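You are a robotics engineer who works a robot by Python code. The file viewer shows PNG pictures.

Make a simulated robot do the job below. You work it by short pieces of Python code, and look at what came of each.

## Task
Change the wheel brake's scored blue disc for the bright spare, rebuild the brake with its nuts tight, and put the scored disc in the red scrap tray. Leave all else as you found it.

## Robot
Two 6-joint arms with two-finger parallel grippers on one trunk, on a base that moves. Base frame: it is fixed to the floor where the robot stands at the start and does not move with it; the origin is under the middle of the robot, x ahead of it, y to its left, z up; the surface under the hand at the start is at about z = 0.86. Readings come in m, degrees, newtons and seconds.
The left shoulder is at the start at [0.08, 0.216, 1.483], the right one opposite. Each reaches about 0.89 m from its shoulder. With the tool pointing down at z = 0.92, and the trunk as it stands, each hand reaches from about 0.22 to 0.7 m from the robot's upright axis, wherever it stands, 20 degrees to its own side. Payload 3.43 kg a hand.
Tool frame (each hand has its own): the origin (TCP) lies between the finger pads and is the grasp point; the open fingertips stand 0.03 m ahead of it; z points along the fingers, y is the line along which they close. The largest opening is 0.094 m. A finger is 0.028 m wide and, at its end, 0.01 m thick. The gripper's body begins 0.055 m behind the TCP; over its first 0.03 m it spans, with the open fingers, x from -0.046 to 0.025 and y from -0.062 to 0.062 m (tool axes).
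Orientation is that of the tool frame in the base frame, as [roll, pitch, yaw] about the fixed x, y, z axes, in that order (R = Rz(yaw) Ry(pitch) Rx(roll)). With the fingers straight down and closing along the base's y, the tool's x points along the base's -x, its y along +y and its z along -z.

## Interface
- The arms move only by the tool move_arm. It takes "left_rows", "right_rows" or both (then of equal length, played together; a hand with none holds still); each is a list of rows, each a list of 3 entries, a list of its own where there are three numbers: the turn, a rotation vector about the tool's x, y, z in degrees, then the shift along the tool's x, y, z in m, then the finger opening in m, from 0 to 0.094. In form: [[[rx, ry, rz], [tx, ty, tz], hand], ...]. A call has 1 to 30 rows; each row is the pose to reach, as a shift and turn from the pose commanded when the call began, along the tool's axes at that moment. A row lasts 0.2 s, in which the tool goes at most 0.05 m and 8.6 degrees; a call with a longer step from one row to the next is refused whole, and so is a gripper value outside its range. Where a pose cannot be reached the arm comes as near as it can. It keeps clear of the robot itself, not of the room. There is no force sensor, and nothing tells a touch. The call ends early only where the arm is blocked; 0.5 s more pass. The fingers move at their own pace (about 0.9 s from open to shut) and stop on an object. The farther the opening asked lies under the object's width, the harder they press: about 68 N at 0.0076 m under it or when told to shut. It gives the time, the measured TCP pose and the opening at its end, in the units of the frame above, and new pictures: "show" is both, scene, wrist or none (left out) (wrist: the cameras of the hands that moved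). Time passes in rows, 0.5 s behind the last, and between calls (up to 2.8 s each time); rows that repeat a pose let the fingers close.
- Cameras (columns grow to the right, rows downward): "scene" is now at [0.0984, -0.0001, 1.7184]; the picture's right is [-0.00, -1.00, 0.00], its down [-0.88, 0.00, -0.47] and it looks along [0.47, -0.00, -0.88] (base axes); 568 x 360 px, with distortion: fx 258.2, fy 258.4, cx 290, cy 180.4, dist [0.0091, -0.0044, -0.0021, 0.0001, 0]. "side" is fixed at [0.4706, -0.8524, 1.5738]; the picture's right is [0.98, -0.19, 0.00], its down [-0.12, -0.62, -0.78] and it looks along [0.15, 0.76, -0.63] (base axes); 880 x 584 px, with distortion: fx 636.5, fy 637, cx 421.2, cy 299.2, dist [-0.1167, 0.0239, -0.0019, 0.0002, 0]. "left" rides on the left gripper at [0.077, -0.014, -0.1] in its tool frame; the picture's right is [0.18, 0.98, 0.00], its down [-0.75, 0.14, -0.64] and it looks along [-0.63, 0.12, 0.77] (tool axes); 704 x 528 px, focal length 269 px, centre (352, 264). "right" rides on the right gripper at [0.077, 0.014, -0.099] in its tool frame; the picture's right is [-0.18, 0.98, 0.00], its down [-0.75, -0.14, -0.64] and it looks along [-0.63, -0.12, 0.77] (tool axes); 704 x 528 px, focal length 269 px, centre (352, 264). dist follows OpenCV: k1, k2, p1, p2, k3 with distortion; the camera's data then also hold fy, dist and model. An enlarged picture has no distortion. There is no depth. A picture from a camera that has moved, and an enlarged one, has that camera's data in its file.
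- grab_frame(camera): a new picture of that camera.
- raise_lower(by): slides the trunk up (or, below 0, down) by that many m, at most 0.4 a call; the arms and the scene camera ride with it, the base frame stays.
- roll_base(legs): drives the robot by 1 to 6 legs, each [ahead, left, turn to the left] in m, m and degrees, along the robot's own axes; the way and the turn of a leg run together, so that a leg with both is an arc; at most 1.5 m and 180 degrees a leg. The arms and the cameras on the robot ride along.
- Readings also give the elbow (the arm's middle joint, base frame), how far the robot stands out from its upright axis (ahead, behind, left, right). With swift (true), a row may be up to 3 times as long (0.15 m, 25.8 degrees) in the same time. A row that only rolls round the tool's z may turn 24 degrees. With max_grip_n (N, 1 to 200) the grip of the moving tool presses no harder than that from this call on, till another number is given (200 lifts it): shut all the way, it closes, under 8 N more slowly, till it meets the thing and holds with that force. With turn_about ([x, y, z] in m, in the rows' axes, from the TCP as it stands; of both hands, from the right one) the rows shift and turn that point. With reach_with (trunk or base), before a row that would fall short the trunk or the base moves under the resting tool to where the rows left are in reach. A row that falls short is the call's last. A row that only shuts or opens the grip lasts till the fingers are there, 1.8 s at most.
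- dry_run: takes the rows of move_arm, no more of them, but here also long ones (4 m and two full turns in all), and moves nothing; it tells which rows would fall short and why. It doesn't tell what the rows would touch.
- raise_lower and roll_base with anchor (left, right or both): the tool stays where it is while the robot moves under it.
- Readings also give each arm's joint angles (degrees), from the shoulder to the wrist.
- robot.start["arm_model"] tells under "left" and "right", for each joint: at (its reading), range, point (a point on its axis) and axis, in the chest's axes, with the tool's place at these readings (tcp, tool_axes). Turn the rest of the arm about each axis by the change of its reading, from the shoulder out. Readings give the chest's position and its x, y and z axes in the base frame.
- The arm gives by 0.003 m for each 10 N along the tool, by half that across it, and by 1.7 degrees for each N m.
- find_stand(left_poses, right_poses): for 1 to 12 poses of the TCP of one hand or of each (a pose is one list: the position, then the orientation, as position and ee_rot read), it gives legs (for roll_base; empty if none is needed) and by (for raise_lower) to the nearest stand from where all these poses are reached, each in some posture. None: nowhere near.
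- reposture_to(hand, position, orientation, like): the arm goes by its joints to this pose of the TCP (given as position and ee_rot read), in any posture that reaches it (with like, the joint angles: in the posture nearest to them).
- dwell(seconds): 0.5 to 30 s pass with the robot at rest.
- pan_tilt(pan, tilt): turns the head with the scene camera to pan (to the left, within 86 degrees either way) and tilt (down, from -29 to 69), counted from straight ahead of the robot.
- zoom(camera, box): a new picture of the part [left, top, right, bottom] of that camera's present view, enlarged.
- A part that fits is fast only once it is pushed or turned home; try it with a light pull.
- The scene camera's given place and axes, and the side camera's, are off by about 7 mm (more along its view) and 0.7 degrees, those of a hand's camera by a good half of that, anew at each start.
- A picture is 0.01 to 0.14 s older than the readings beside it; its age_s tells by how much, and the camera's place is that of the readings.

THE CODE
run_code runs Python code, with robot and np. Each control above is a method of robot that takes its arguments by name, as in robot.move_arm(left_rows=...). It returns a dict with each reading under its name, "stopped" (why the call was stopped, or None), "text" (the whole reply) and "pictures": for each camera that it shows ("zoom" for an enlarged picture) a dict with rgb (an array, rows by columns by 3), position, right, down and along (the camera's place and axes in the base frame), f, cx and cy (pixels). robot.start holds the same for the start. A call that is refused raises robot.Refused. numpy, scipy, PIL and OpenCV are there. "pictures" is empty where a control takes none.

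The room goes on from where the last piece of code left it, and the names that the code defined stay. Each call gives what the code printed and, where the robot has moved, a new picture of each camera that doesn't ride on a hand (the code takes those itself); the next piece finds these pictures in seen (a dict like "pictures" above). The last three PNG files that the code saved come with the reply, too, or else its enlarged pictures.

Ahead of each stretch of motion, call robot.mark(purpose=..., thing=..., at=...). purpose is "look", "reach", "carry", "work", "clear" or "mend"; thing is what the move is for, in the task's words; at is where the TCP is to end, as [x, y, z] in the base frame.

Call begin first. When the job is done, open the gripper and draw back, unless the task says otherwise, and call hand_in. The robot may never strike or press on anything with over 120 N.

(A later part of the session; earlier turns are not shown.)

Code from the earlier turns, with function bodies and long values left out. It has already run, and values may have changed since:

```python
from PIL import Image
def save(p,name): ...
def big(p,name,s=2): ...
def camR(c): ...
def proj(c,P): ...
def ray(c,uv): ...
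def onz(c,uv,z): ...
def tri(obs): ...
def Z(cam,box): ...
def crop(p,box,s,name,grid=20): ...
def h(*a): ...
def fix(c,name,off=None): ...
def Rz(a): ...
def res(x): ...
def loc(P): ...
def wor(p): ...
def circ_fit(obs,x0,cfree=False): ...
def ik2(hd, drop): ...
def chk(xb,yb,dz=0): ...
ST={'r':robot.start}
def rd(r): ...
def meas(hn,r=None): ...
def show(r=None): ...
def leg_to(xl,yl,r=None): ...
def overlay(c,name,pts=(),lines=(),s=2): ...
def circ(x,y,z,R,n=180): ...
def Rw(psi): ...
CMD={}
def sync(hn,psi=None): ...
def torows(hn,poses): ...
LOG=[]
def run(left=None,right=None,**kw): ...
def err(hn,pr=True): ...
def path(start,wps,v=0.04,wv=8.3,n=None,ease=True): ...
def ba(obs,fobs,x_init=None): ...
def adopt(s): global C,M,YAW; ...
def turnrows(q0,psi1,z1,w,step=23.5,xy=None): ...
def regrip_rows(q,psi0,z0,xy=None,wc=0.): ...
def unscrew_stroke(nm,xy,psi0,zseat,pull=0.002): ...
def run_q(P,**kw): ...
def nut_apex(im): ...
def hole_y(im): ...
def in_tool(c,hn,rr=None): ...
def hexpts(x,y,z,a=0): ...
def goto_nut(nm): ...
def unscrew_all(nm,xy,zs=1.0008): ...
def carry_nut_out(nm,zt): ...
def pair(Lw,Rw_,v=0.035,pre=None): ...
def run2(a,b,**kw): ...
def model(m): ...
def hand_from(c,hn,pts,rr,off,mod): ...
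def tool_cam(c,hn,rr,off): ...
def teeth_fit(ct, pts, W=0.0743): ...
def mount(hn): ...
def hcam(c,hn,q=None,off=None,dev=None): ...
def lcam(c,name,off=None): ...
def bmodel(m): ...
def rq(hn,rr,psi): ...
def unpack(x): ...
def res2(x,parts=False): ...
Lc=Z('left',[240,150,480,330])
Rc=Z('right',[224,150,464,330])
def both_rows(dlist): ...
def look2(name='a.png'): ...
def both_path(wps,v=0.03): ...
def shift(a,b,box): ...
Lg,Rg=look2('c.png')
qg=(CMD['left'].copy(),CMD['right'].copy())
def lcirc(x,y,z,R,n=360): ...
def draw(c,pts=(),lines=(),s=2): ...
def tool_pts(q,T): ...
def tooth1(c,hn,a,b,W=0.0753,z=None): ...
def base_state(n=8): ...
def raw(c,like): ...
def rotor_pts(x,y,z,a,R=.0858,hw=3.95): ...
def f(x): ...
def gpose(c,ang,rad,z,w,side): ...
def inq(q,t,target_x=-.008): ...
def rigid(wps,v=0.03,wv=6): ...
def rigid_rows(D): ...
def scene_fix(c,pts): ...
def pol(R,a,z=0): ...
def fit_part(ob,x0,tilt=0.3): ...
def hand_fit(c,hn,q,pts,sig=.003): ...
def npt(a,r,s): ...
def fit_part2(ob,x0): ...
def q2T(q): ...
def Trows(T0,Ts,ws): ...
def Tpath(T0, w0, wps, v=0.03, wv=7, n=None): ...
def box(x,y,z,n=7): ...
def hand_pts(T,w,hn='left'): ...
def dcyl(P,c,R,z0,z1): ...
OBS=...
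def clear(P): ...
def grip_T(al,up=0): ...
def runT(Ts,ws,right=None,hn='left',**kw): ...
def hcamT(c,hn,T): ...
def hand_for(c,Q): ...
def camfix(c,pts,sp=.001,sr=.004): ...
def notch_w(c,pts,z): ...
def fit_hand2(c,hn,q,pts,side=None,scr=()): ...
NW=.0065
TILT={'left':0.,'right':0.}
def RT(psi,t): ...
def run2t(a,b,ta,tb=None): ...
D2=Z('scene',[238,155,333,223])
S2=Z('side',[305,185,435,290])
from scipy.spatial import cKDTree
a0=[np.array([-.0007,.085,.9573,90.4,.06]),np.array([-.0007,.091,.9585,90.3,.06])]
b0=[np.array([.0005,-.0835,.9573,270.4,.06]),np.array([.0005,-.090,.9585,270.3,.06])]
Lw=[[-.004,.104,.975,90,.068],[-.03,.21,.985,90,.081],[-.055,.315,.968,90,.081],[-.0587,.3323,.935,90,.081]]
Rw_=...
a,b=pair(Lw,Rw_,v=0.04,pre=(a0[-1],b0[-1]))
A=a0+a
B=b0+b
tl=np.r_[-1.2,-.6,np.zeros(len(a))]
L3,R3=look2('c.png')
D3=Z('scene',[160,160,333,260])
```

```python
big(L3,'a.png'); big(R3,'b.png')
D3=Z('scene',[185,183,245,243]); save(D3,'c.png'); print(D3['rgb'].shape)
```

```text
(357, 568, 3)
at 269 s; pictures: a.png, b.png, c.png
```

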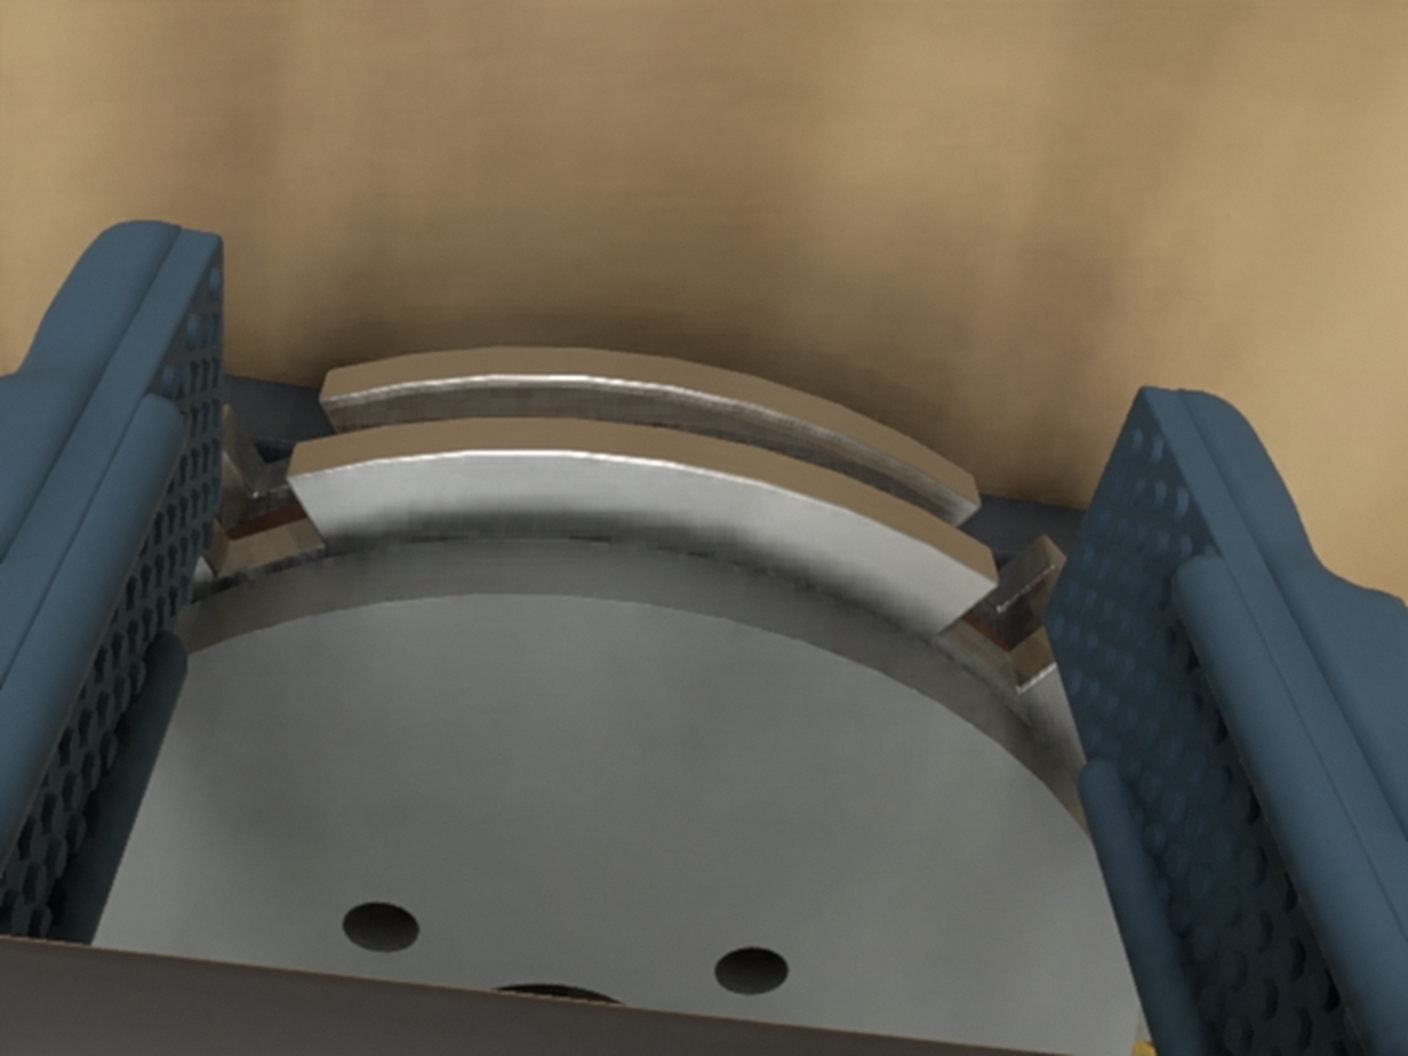

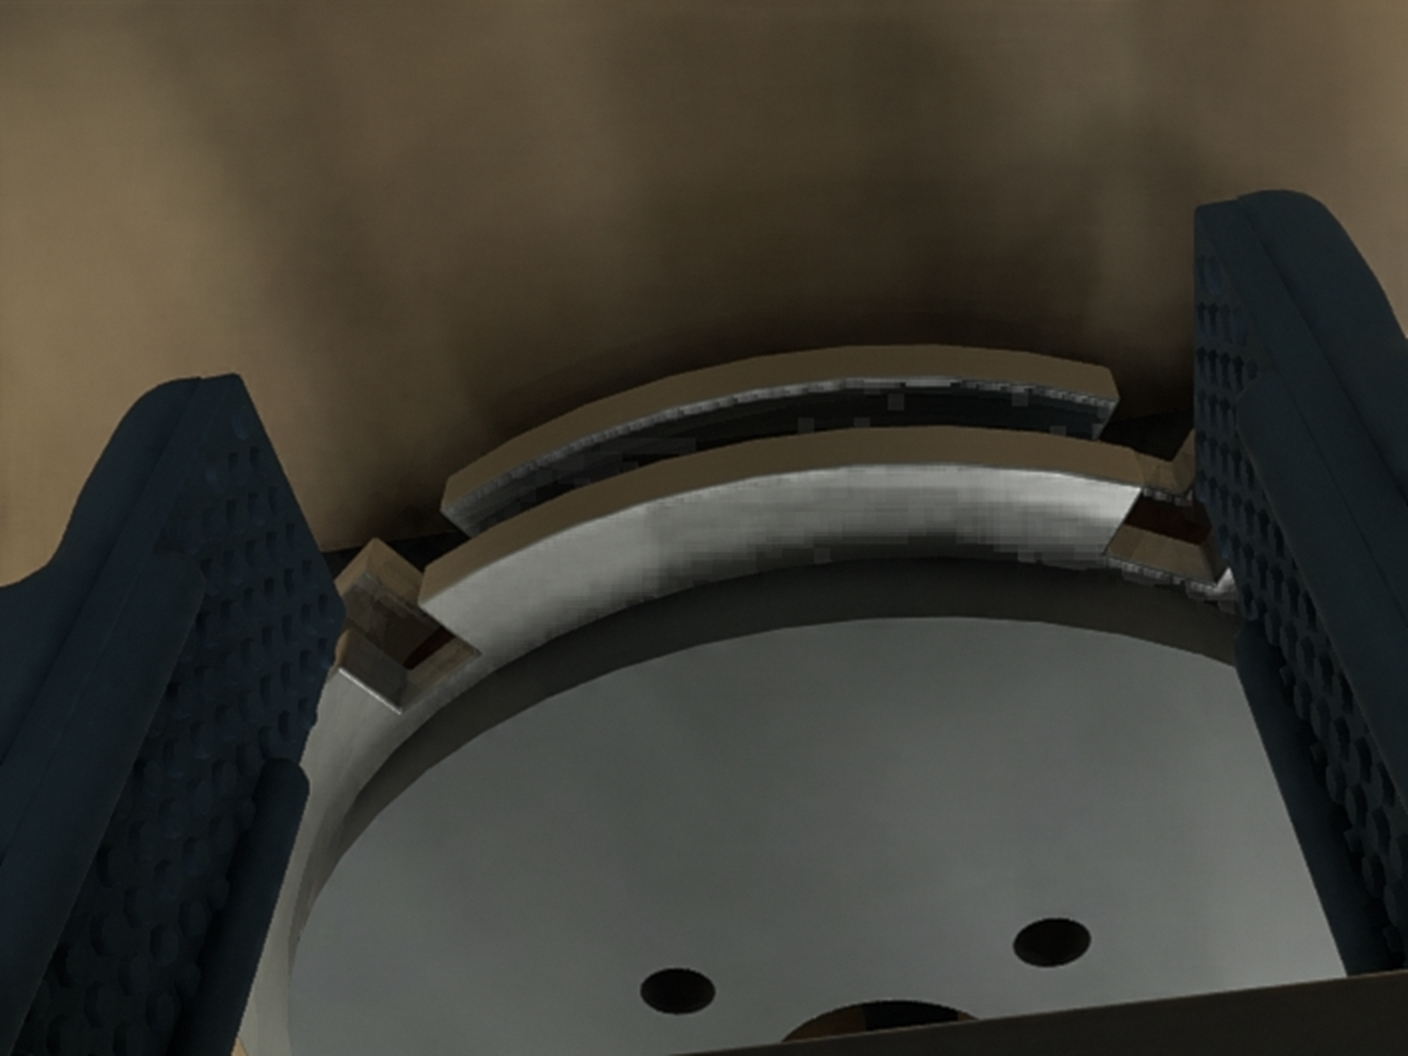

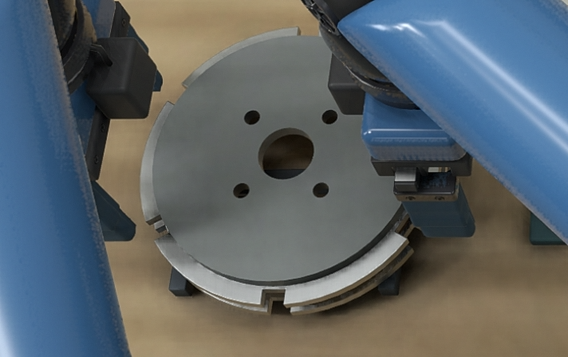

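```python
cL=hcam(L3,'left',CMD['left']); cR=hcam(R3,'right',CMD['right'])
zR3=.8755+.0065+.0095+.0065; zR2=.882; zT=zR3+.0107
np.set_printoptions(suppress=True,precision=4)
pts={'L3':onz(cL,np.array([h(288,478),h(998,583)]),zR3),'L2':onz(cL,np.array([h(320,400),h(980,505)]),zR2),'Lh':onz(cL,np.array([h(381,927),h(751.5,970.5)]),zT),
 'R3':onz(cR,np.array([h(418,603),h(1142,487)]),zR3),'R2':onz(cR,np.array([h(440,510),h(1119,400)]),zR2),'Rh':onz(cR,np.array([h(678,991),h(1052,942)]),zT)}
for k,v in pts.items(): d=v[1]-v[0]; print(k,(v[:,:2]*1000).round(1).tolist(),'mid',(v.mean(0)[:2]*1000).round(1),'len',round(np.linalg.norm(d)*1000,1),'ang',round(np.degrees(np.arctan(d[1]/d[0])),2))
print(tooth1(L3,'left',h(288,478),h(998,583)),tooth1(R3,'right',h(418,603),h(1142,487)))
cS=lcam(D3,'scene')
hs=onz(cS,np.array([[251.5,117.5],[329,117],[241.5,190.5],[320.5,190]]),zT); print((hs*1000).round(1),hs.mean(0))
```

```text
L3 [[-95.1, 317.0], [-20.2, 316.9]] mid [-57.6 317. ] len 74.8 ang -0.07
L2 [[-94.4, 316.9], [-19.4, 316.3]] mid [-56.9 316.6] len 75.0 ang -0.42
Lh [[-80.7, 262.8], [-35.7, 262.7]] mid [-58.2 262.7] len 44.9 ang -0.16
R3 [[-22.1, 161.2], [-97.2, 160.6]] mid [-59.7 160.9] len 75.1 ang 0.45
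R2 [[-22.3, 160.5], [-97.8, 160.3]] mid [-60.1 160.4] len 75.5 ang 0.09
Rh [[-38.3, 216.3], [-83.3, 215.6]] mid [-60.8 215.9] len 45.0 ang 0.91
(array([-15.9,   1.2,  37.9]), np.float64(0.02)) (array([-19.5,   0.2,  37.4]), np.float64(-0.13))
[[-36.4 260.9 908.7]
 [-36.3 215.9 908.7]
 [-81.3 260.4 908.7]
 [-81.2 215.6 908.7]] [-0.0588  0.2382  0.9087]
at 269 s; pictures: none, as the robot has not moved
```

```python
gl=np.array([-.0576,.3244,.9012,90,.081]); gr=np.array([-.0597,.1530,.9013,270,.081])
robot.mark(purpose='reach',thing='upper disc pack with top plate',at=wor(gl[:3]).ravel().tolist())
a,b=pair([[-.0576,.3323,.908,90,.081],[-.0576,.3305,.9015,90,.081],gl],[[-.0597,.1432,.908,270,.081],[-.0597,.1455,.9016,270,.081],gr],v=0.009)
print(len(a))
run2(a,b)
L4,R4=look2('c.png')
Image.fromarray(np.hstack([Lc['rgb'],Rc['rgb']])).save('b.png')
```

```text
6
left cmd [-0.0576  0.3244  0.9012 90.      0.081 ] err mm [-0.1  0.5 -2.3] rot [-0.    0.3   0.09] w 0.0809 j7 -109.2 t 270.9
right cmd [ -0.0597   0.153    0.9013 270.       0.081 ] err mm [ 2.  -2.  -0.5] rot [ 0.2   0.3  -0.31] w 0.0815 j7 -42.4 t 270.9
at 271 s; pictures: scene, side, c.png, b.png
```

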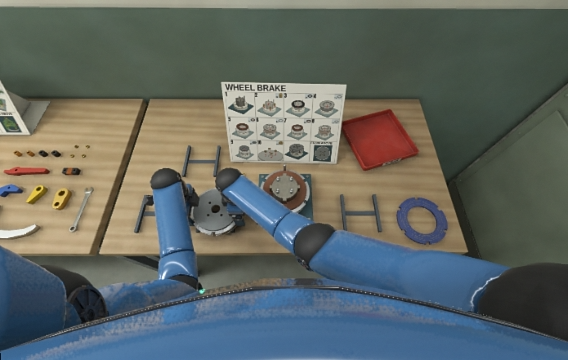

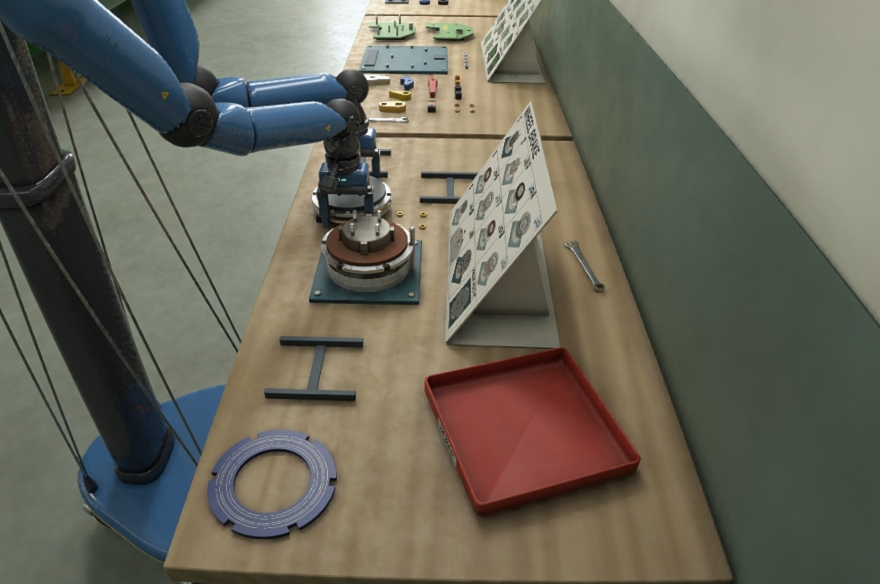

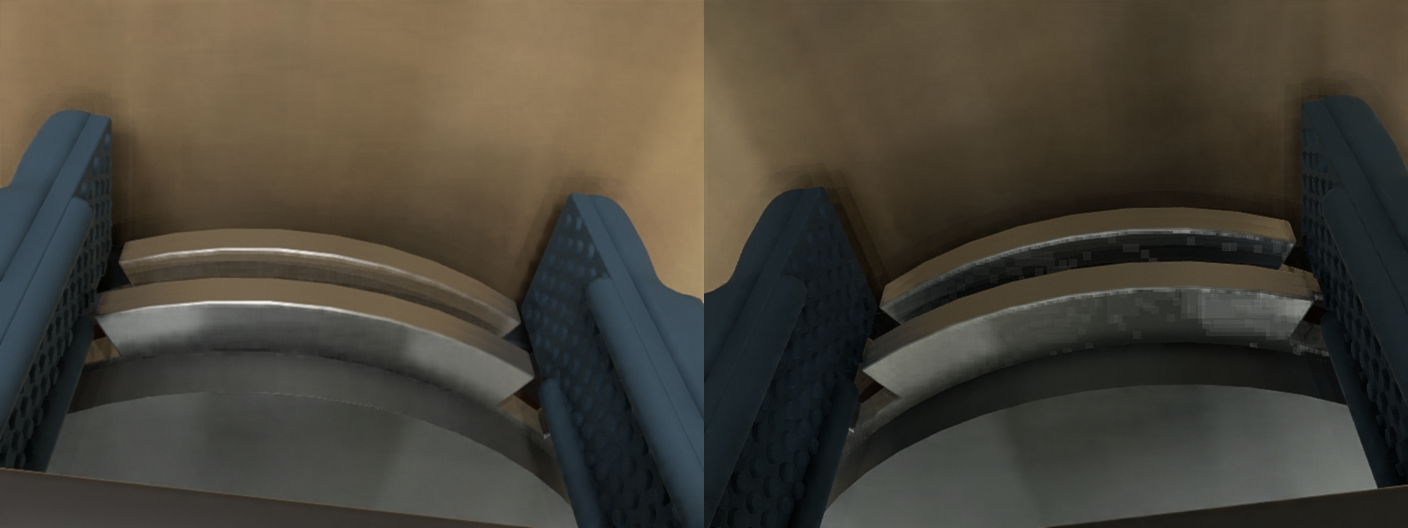

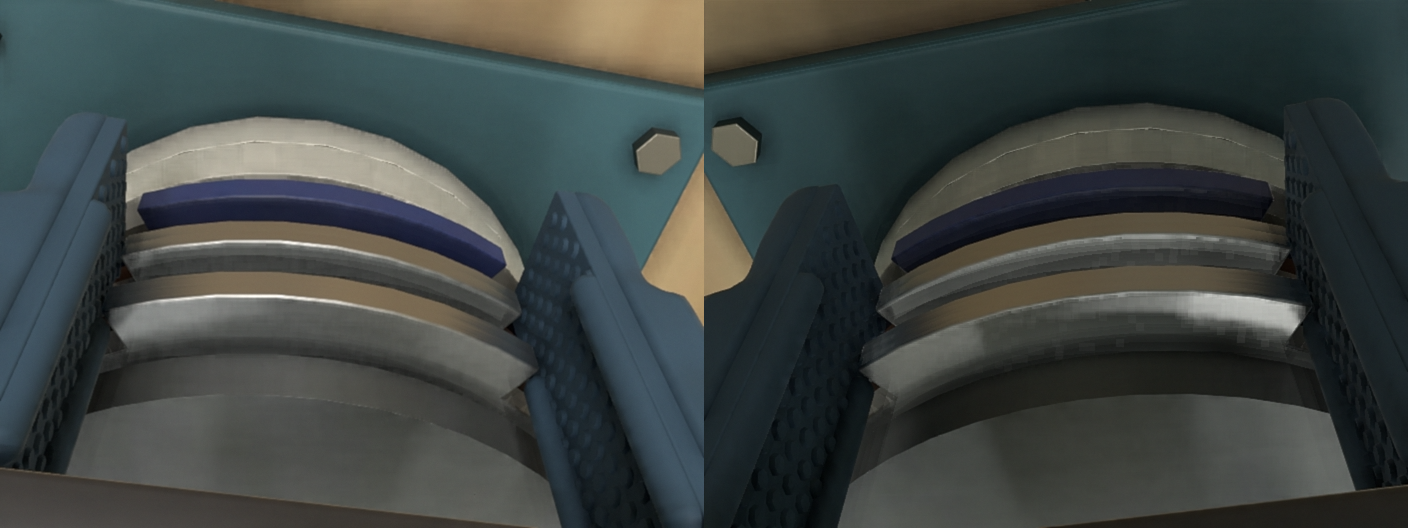

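```python
def crop4(L,R,name):
    im=Image.new('RGB',(1440,1000))
    for i,(p,bs) in enumerate(((L,[(80,225,170,350),(475,285,565,410)]),(R,[(135,280,225,405),(545,210,635,335)]))):
        for j,bx in enumerate(bs): im.paste(Image.fromarray(p['rgb']).crop(bx).resize((360,500),Image.LANCZOS),((2*i+j)*360,0))
    return im
A=crop4(L4,R4,''); B=crop4(Lc,Rc,''); A.paste(B.crop((0,0,1440,500)),(0,500)); A.save('a.png')
print('now',tooth1(L4,'left',[96,316],[535,377]),tooth1(R4,'right',[158,368],[610,302]))
print('ref',tooth1(Lc,'left',[108,310],[538,370]),tooth1(Rc,'right',[158,367],[604,307]))
```

```text
now (array([-8.7, -0.7,  3. ]), np.float64(0.1)) (array([-8.1,  0.4,  4.6]), np.float64(-0.05))
ref (array([-9.4,  0.7,  5.8]), np.float64(0.09)) (array([-9.5, -0.3,  5.9]), np.float64(0.24))
at 271 s; pictures: a.png
```

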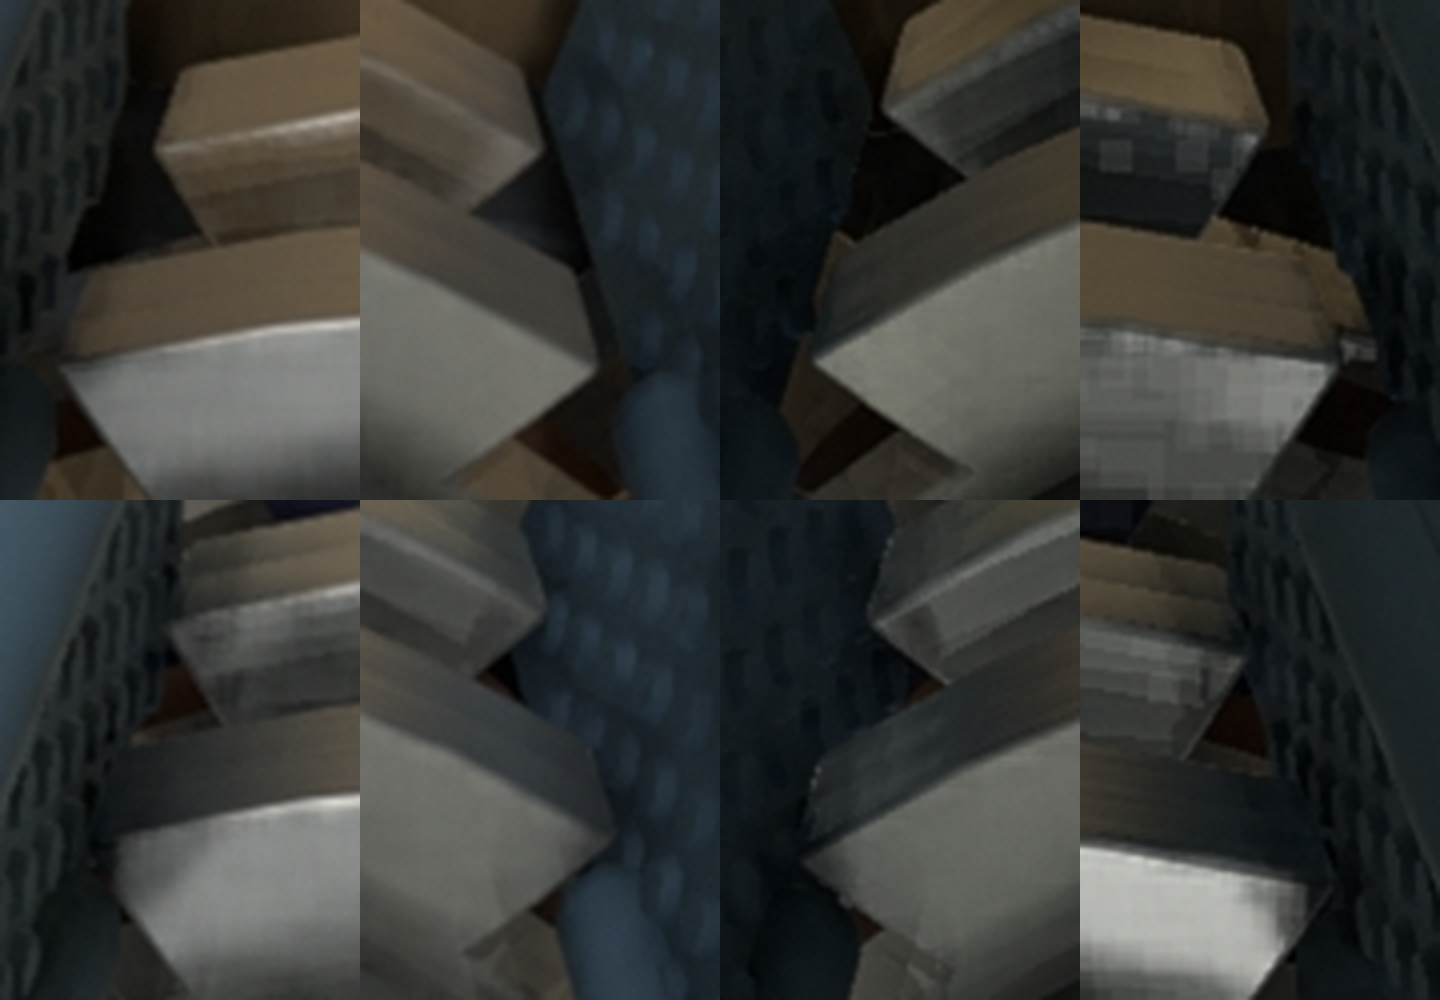

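```python
gl=np.array([-.0583,.3240,.9022,90,.081]); gr=np.array([-.0600,.1530,.9014,270,.081])
def ww(q,w): q=q.copy(); q[4]=w; return q
run2([ww(gl,.080),ww(gl,0)],[ww(gr,.080),ww(gr,0)],max_grip_n=200)
L5,R5=look2('c.png')
A=crop4(L5,R5,''); A.paste(B.crop((0,0,1440,500)) if False else crop4(Lc,Rc,'').crop((0,0,1440,500)),(0,500)); A.save('a.png')
for l in LOG[-400:]:
    c=l[0]
    if c.get('left') is not None and abs(c['left'][3]-90)<1 and c['left'][4]==0 and abs(c['right'][3]-270)<1: print(c['left'].round(4),c['right'].round(4),l[1]['time_s'])
```

```text
left cmd [-0.0583  0.324   0.9022 90.      0.    ] err mm [ 0.2 -1.4 -1.9] rot [0.1  0.   0.19] w 0.0756 j7 -109.1 t 272.1
right cmd [ -0.06     0.153    0.9014 270.       0.    ] err mm [ 1.6 -2.  -0.1] rot [ 0.2   0.3  -0.21] w 0.0754 j7 -42.3 t 272.1
[ 0.0008  0.0856  0.9615 90.      0.    ] [  0.      -0.085    0.9615 270.       0.    ] 187.3
[ 0.0008  0.0856  0.9735 90.      0.    ] [  0.      -0.085    0.9735 270.       0.    ] 188.6
[ 0.0008  0.0856  1.0295 90.      0.    ] [  0.      -0.085    1.0295 270.       0.    ] 190.9
[-0.0587  0.3223  0.9035 90.      0.    ] [ -0.0595   0.1517   0.9035 270.       0.    ] 194.9
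[-0.0587  0.3223  0.9005 90.      0.    ] [ -0.0595   0.1517   0.9005 270.       0.    ] 195.5
[ 0.0008  0.0858  0.9502 90.      0.    ] [  0.0006  -0.085    0.9502 270.       0.    ] 212.9
[ 0.0008  0.0858  1.0242 90.      0.    ] [  0.0006  -0.085    1.0242 270.       0.    ] 215.4
[-0.0849 -0.3994  0.891  90.      0.    ] [ -0.0851  -0.5702   0.891  270.       0.    ] 221.8
[-0.0011 -0.1197  1.0215 90.      0.    ] [  0.0001  -0.2924   1.0215 270.       0.    ] 230.5
[ 0.0006  0.0864  0.9932 89.85    0.    ] [ -0.0001  -0.0858   0.993  269.9      0.    ] 233.9
[ 0.0006  0.0866  0.9817 89.9     0.    ] [ -0.0001  -0.0856   0.9815 269.95     0.    ] 235.8
[ 0.0006  0.0866  0.9462 89.9     0.    ] [ -0.0001  -0.0856   0.946  269.95     0.    ] 237.4
[-0.0583  0.324   0.9022 90.      0.    ] [ -0.06     0.153    0.9014 270.       0.    ] 272.1
at 272 s; pictures: scene, side, c.png, a.png
```

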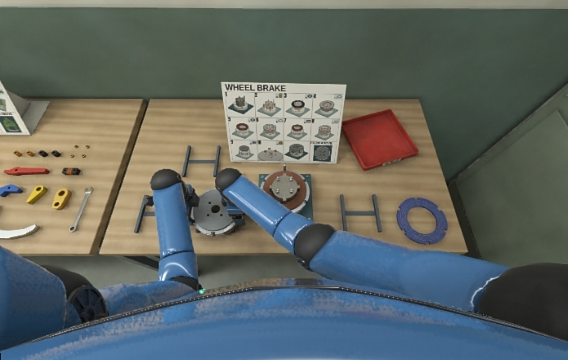

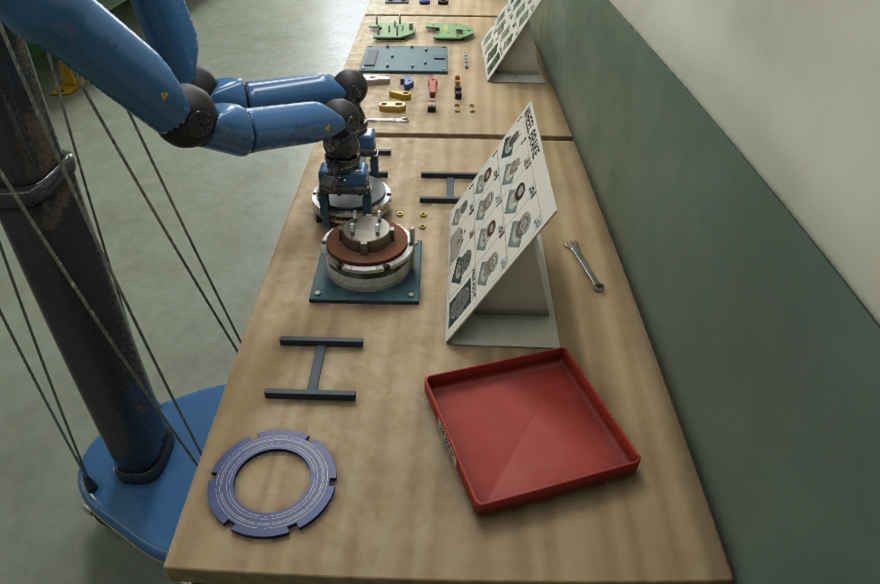

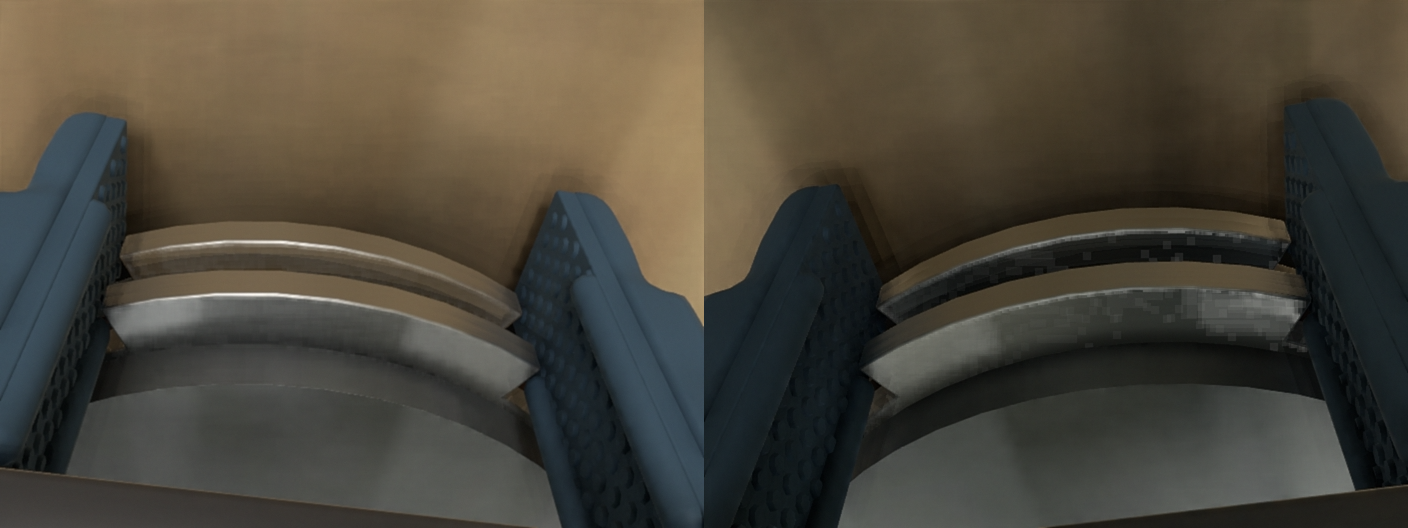

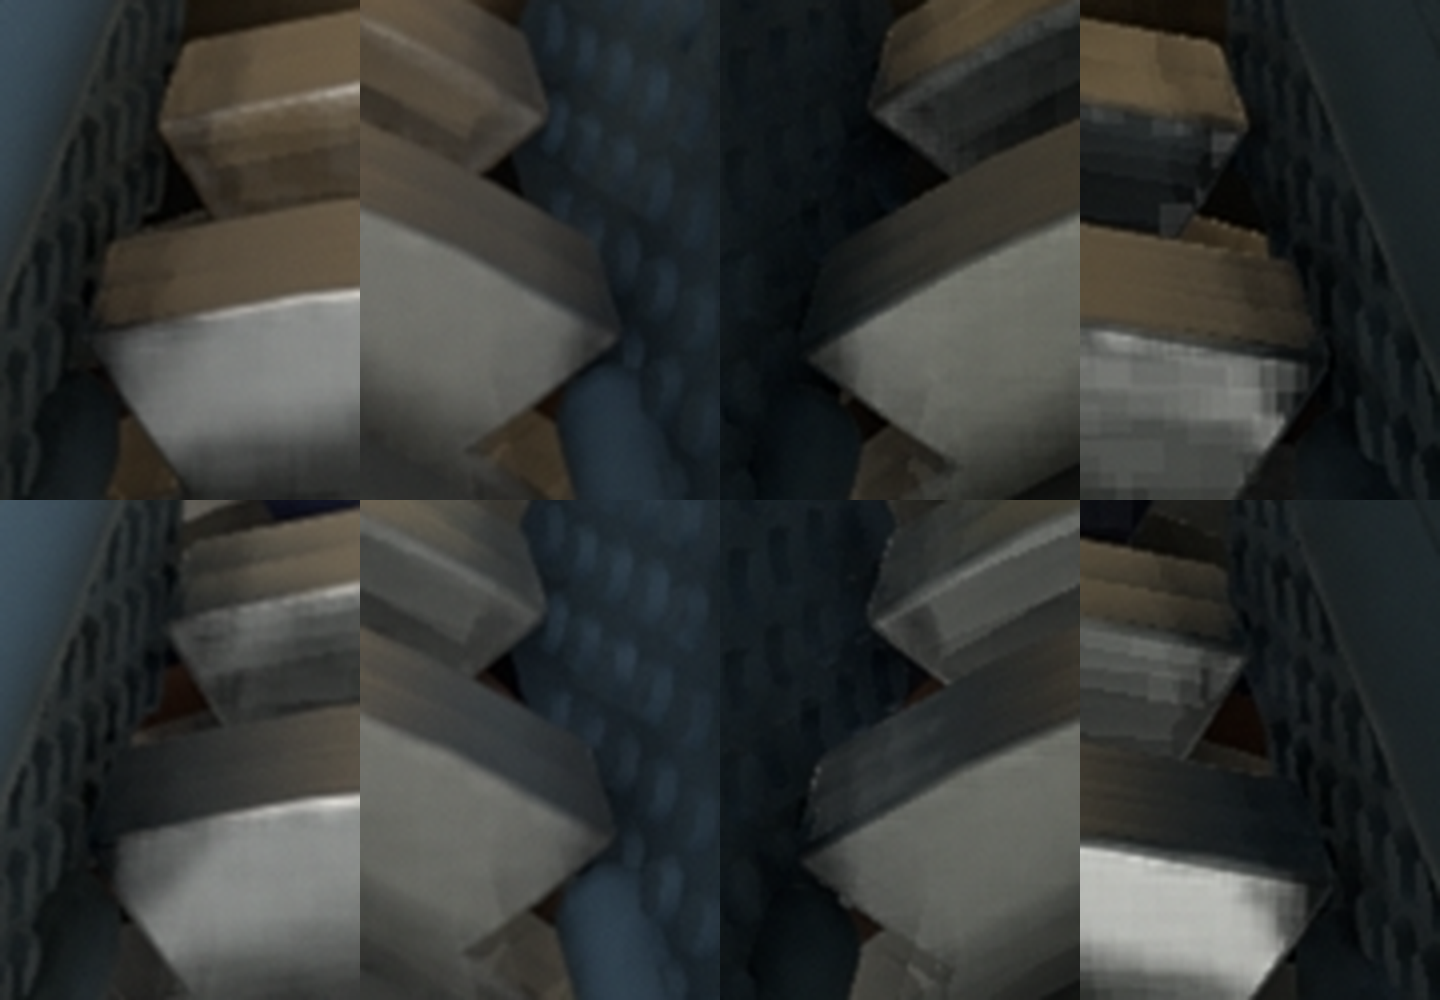

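```python
TL=np.array([.0009,.0860,1.0295,90,0]); TR=np.array([.0001,-.0852,1.0295,270,0])
dl=TL-CMD['left']; dr=TR-CMD['right']; print(dl,dr)
def mkw(c,d): 
    return [c+np.r_[0,0,.012,0,0], c+np.r_[d[0]*.03,d[1]*.03,.055,0,0], c+np.r_[d[0]*.17,d[1]*.17,.105,0,0], c+np.r_[d[0]*.42,d[1]*.42,d[2],0,0], c+np.r_[d[0]*.8,d[1]*.8,d[2],0,0], c+d]
a,b=pair(mkw(CMD['left'],dl),mkw(CMD['right'],dr),v=0.02)
a=[CMD['left']+np.r_[0,0,.004,0,0]]+a; b=[CMD['right']+np.r_[0,0,.004,0,0]]+b
print(len(a))
OB0=dict(OBS); OBS.pop('TP'); OBS.pop('R')
for p,q in zip(a,b):
    m=(p+q)/2; ring=lcirc(m[0],m[1],m[2]-.0262-.0066,.086,90); ring=np.vstack([ring,lcirc(m[0],m[1],m[2]-.0262-.0066,.06,90)])
    print(p[:3].round(3),q[:3].round(3),round(np.linalg.norm(p[:3]-q[:3]),4),clear(hand_pts(q2T(q-np.r_[0,0,.0066,0,0]),.0755,'right'))[0],clear(ring)[0])
print(robot.dry_run(left_rows=torows('left',a),right_rows=torows('right',b))['text'])
```

```text
[ 0.0592 -0.238   0.1273  0.      0.    ] [ 0.0601 -0.2382  0.1281  0.      0.    ]
19
[-0.058  0.324  0.906] [-0.06   0.153  0.905] 0.171 ('table', np.float64(7.8)) ('table', np.float64(12.0))
[-0.058  0.324  0.912] [-0.06   0.153  0.911] 0.171 ('table', np.float64(13.4)) ('table', np.float64(17.6))
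[-0.058  0.323  0.931] [-0.06   0.152  0.93 ] 0.171 ('stud2', np.float64(31.7)) ('table', np.float64(36.7))
[-0.057  0.319  0.95 ] [-0.059  0.148  0.949] 0.171 ('stud2', np.float64(43.6)) ('table', np.float64(55.5))
[-0.056  0.313  0.968] [-0.057  0.142  0.967] 0.1711 ('spare', np.float64(42.2)) ('spare', np.float64(62.6))
[-0.053  0.304  0.985] [-0.055  0.133  0.984] 0.1712 ('spare', np.float64(39.2)) ('spare', np.float64(58.6))
[-0.05   0.292  0.999] [-0.052  0.121  0.999] 0.1712 ('S1', np.float64(41.8)) ('spare', np.float64(57.5))
[-0.047  0.278  1.011] [-0.048  0.107  1.01 ] 0.1712 ('S1', np.float64(42.5)) ('S1', np.float64(56.3))
[-0.043  0.261  1.02 ] [-0.044  0.09   1.02 ] 0.1711 ('hub', np.float64(33.7)) ('hub', np.float64(51.2))
[-0.038  0.244  1.026] [-0.04   0.073  1.026] 0.171 ('hub', np.float64(30.6)) ('hub', np.float64(42.2))
[-0.034  0.225  1.029] [-0.035  0.054  1.029] 0.171 ('stud0', np.float64(19.6)) ('stud2', np.float64(31.5))
[-0.029  0.207  1.03 ] [-0.03   0.036  1.03 ] 0.1711 ('stud0', np.float64(10.8)) ('stud2', np.float64(17.2))
[-0.025  0.188  1.03 ] [-0.026  0.017  1.03 ] 0.1711 ('stud0', np.float64(10.7)) ('stud2', np.float64(14.6))
[-0.02  0.17  1.03] [-0.021 -0.001  1.03 ] 0.1711 ('stud1', np.float64(11.2)) ('stud2', np.float64(14.5))
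[-0.015  0.151  1.03 ] [-0.016 -0.02   1.03 ] 0.1711 ('stud1', np.float64(10.7)) ('stud0', np.float64(14.5))
[-0.011  0.132  1.03 ] [-0.012 -0.039  1.03 ] 0.1711 ('stud1', np.float64(10.7)) ('stud1', np.float64(15.3))
[-0.006  0.114  1.03 ] [-0.007 -0.057  1.03 ] 0.1712 ('stud1', np.float64(21.1)) ('stud1', np.float64(14.5))
[-0.001  0.095  1.03 ] [-0.002 -0.076  1.03 ] 0.1712 ('hub', np.float64(38.4)) ('stud1', np.float64(21.2))
[0.001 0.086 1.03 ] [ 0.    -0.085  1.03 ] 0.1712 ('hub', np.float64(43.9)) ('stud3', np.float64(27.5))
every row is in reach
at 272 s; pictures: scene, side
```

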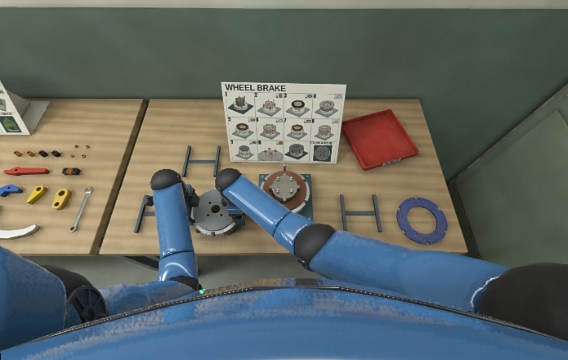

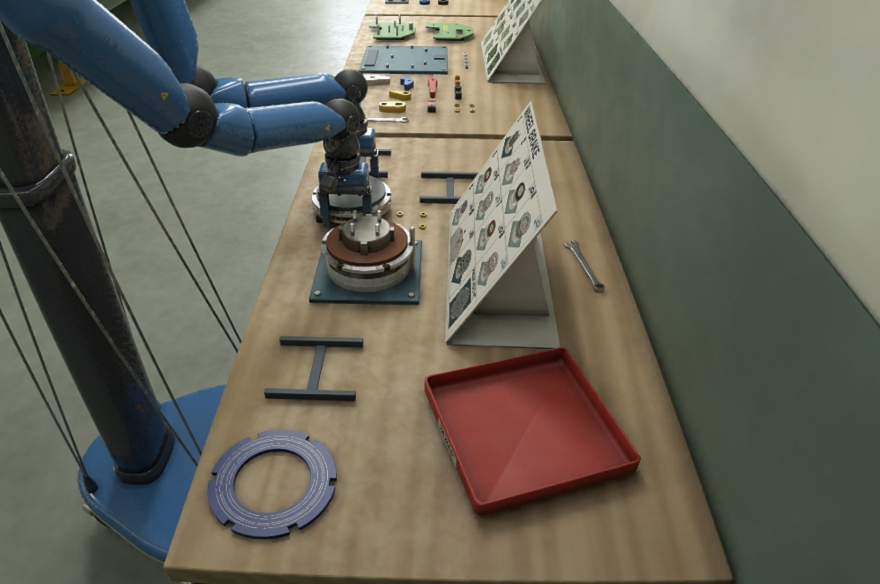

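```python
robot.mark(purpose='carry',thing='upper disc pack with top plate, back onto the hub',at=wor([.0009,.086,1.005]).ravel().tolist())
run2([CMD['left']+np.r_[0,0,z,0,0] for z in(.004,.010,.016)],[CMD['right']+np.r_[0,0,z,0,0] for z in(.004,.010,.016)])
L6,R6=look2('c.png')
s1=shift(L5,L6,[150,225,450,330]); s2=shift(R5,R6,[250,235,560,330]); print(s1,s2)
if max(abs(s1[:2]).max(),abs(s2[:2]).max())<3:
    def mk2(c,T):
        d=T-c; return [c+np.r_[d[0]*.03,d[1]*.03,.039,0,0], c+np.r_[d[0]*.17,d[1]*.17,.089,0,0], c+np.r_[d[0]*.42,d[1]*.42,d[2],0,0], c+np.r_[d[0]*.8,d[1]*.8,d[2],0,0], c+np.r_[d[0]*.98,d[1]*.98,d[2]-.004,0,0], T-np.r_[0,0,.0245,0,0]]
    a,b=pair(mk2(CMD['left'],TL),mk2(CMD['right'],TR),v=0.02)
    run2(a,b)
    L7,R7=look2('c.png'); print(shift(L5,L7,[150,225,450,330]),shift(R5,R7,[250,235,560,330]))
    D7=Z('scene',[238,155,333,223]); S7=Z('side',[305,185,435,290]); save(D7,'a.png'); save(S7,'b.png')
```

```text
left cmd [-0.0583  0.324   0.9182 90.      0.    ] err mm [ 0.5  1.3 -4. ] rot [-0.3   0.   -0.01] w 0.0756 j7 -109.4 t 273.3
right cmd [ -0.06     0.153    0.9174 270.       0.    ] err mm [ 2.3 -0.4 -2.6] rot [-0.3   0.3  -0.41] w 0.0754 j7 -42.0 t 273.3
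[ 0.37 -0.06  0.96] [-0.65  0.05  0.95]
left cmd [ 0.0009  0.086   1.005  90.      0.    ] err mm [ 1.3  0.7 14.1] rot [-0.5  -0.9   0.29] w 0.0001 j7 -73.9 t 277.5
right cmd [  0.0001  -0.0852   1.005  270.       0.    ] err mm [ 3.4  1.7 18.6] rot [ 1.21 -2.09  0.47] w 0.075 j7 -71.2 t 277.5
[-40.    34.72   0.25] [ 3.12 18.18  0.47]
at 278 s; pictures: scene, side, c.png, a.png, b.png
```

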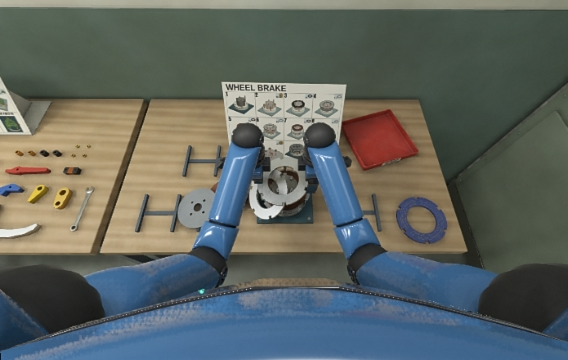

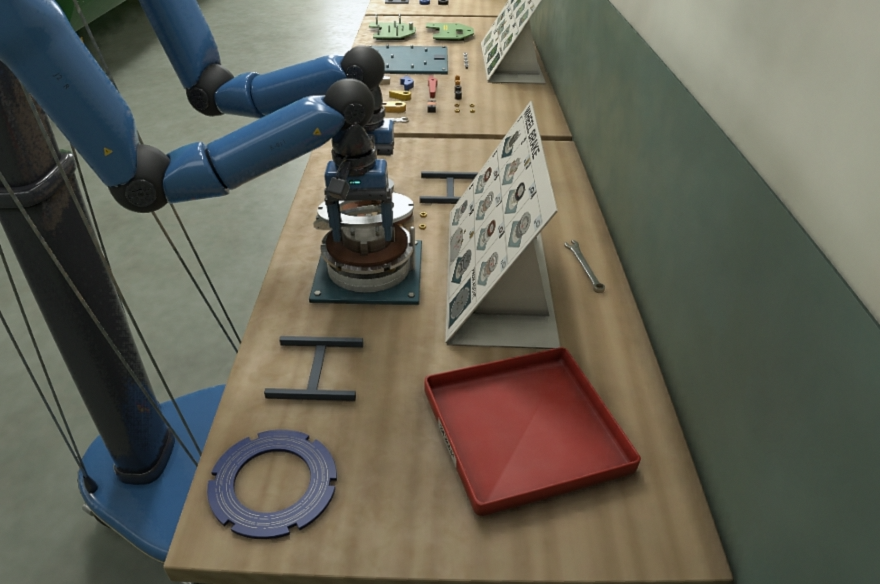

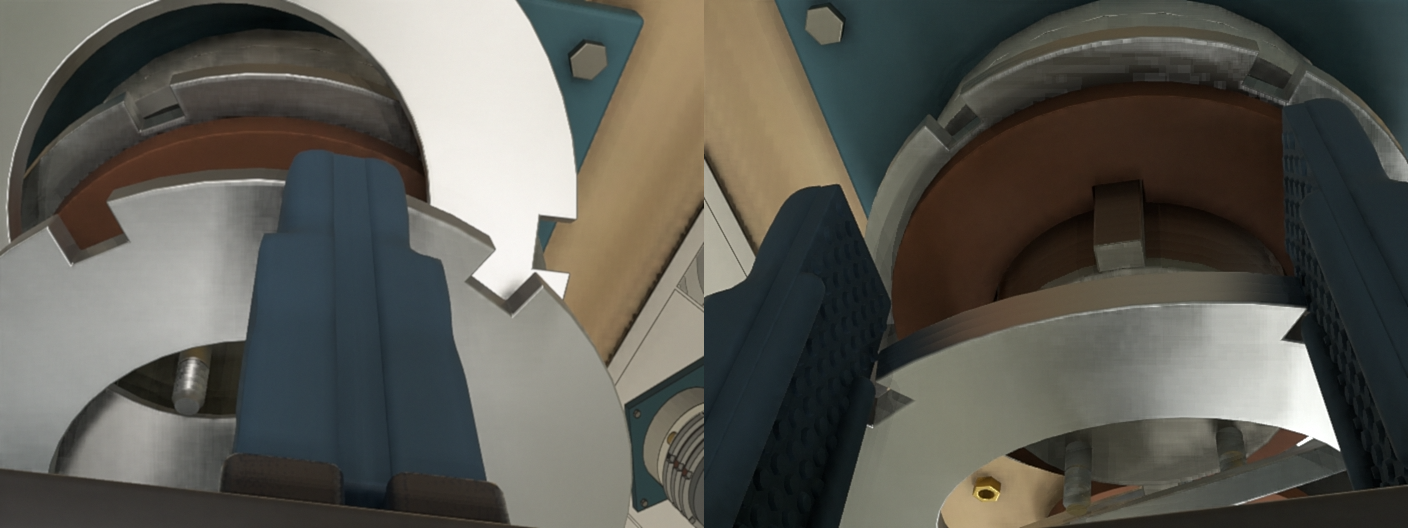

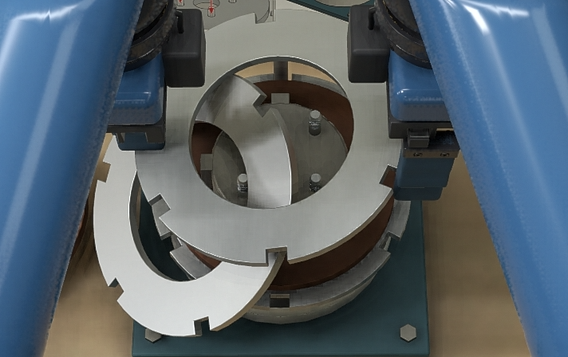

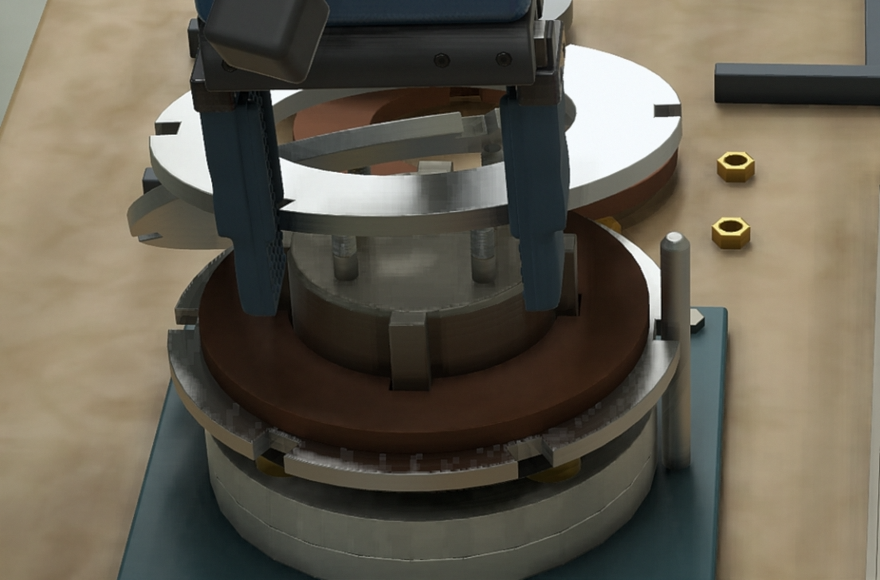

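```python
show()
D8=Z('scene',[130,140,330,260]); save(D8,'a.png')
l8=robot.grab_frame(camera='left')['pictures']['left']; r8=robot.grab_frame(camera='right')['pictures']['right']
Image.fromarray(np.hstack([l8['rgb'],r8['rgb']])).save('b.png')
S8=Z('side',[280,150,460,290]); save(S8,'c.png')
print(ST['r']['text'])
```

```text
left loc [0.0022 0.0867 1.0191] psi 90.29 zaxis [ 0.0158 -0.0086 -0.9998] w 0.0001 j [-15.5, 12.0, 0.0, 96.7, 0.4, -107.9, -73.9]
right loc [ 0.0035 -0.0835  1.0236] psi 270.49 zaxis [ 0.0365  0.0212 -0.9991] w 0.075 j [-19.2, 13.2, 0.0, 95.8, 0.5, -106.9, -71.2]
t 277.5 base [0.0879, 0.2309, -12.7] chest [0.0818, 0.2293, 1.5025]
time_s: 277.5
left_position: [0.5857, 0.2178, 1.0191]
left_ee_rot: [179.1, 0.5, 77.7]
left_grip_width: 0.0001
left_joint angles: [-15.5, 12.0, 0.0, 96.7, 0.4, -107.9, -73.9]
left_elbow: [0.3091, 0.367, 1.1568]
right_position: [0.5499, 0.0514, 1.0236]
right_ee_rot: [-177.9, 1.2, -102.1]
right_grip_width: 0.075
right_joint angles: [-19.2, 13.2, 0.0, 95.8, 0.5, -106.9, -71.2]
right_elbow: [0.2345, 0.0133, 1.1584]
left joints allow a turn about the tool's z of: [90.0, -240.0]
right joints allow a turn about the tool's z of: [240.0, -100.0]
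trunk travel left (down, up): [-0.833, 0.007]
robot x, y, heading: [0.0879, 0.2309, -12.7]
stands out: [0.543, 0.373, 0.366, 0.338]
chest position: [0.0818, 0.2293, 1.5025]
chest axes: [[0.9754, -0.2205, 0.0041], [0.2205, 0.9754, -0.0003], [-0.004, 0.0012, 1.0]]
head pan, tilt: [-0.2, 62.2]
at 278 s; pictures: a.png, b.png, c.png
```

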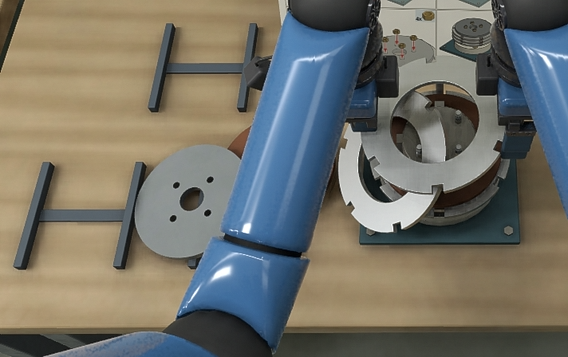

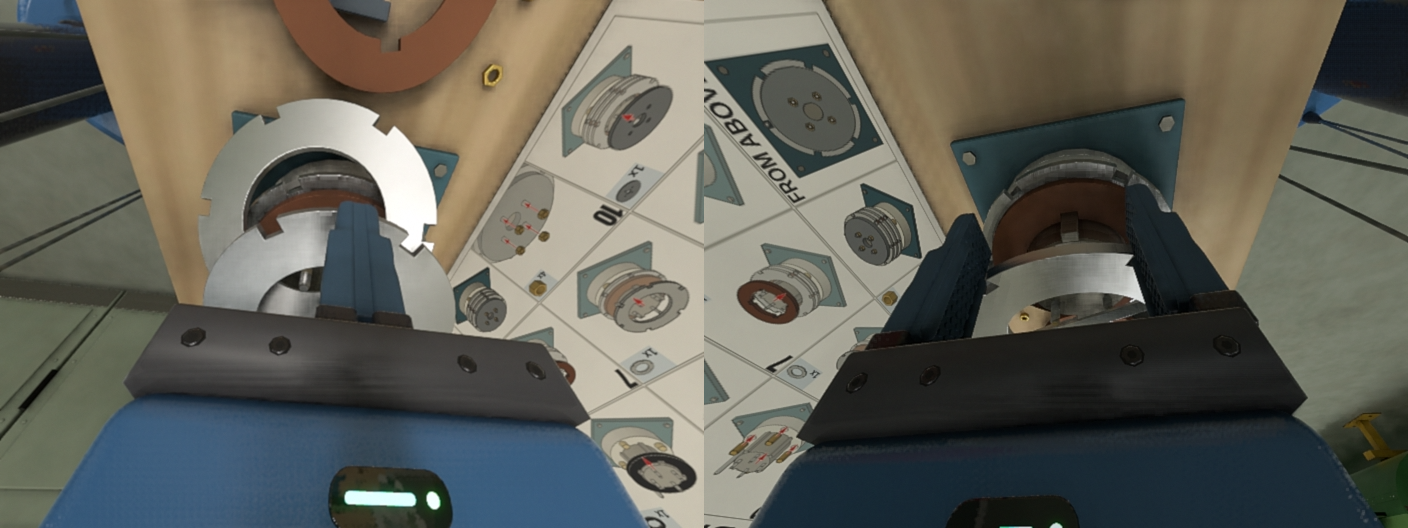

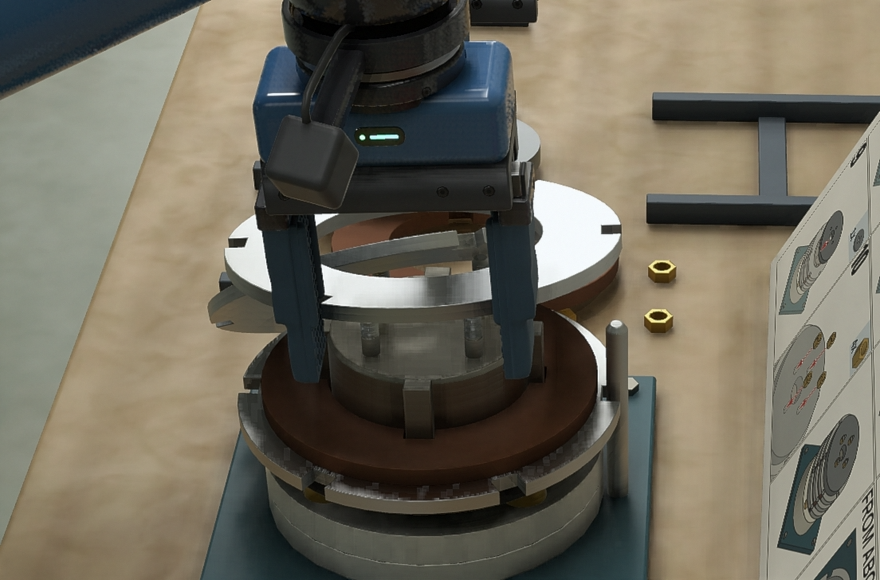

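```python
D9=Z('scene',[238,160,333,228]); big(D9,'a.png')
L9=Z('left',[180,80,480,330]); big(L9,'b.png')
R9=Z('right',[224,140,494,345]); big(R9,'c.png')
S9=Z('side',[305,170,435,270])
print(D9['rgb'].shape,L9['rgb'].shape,R9['rgb'].shape,S9['rgb'].shape, NW)
```

```text
(357, 568, 3) (528, 704, 3) (528, 704, 3) (580, 880, 3) 0.0065
at 278 s; pictures: a.png, b.png, c.png
```

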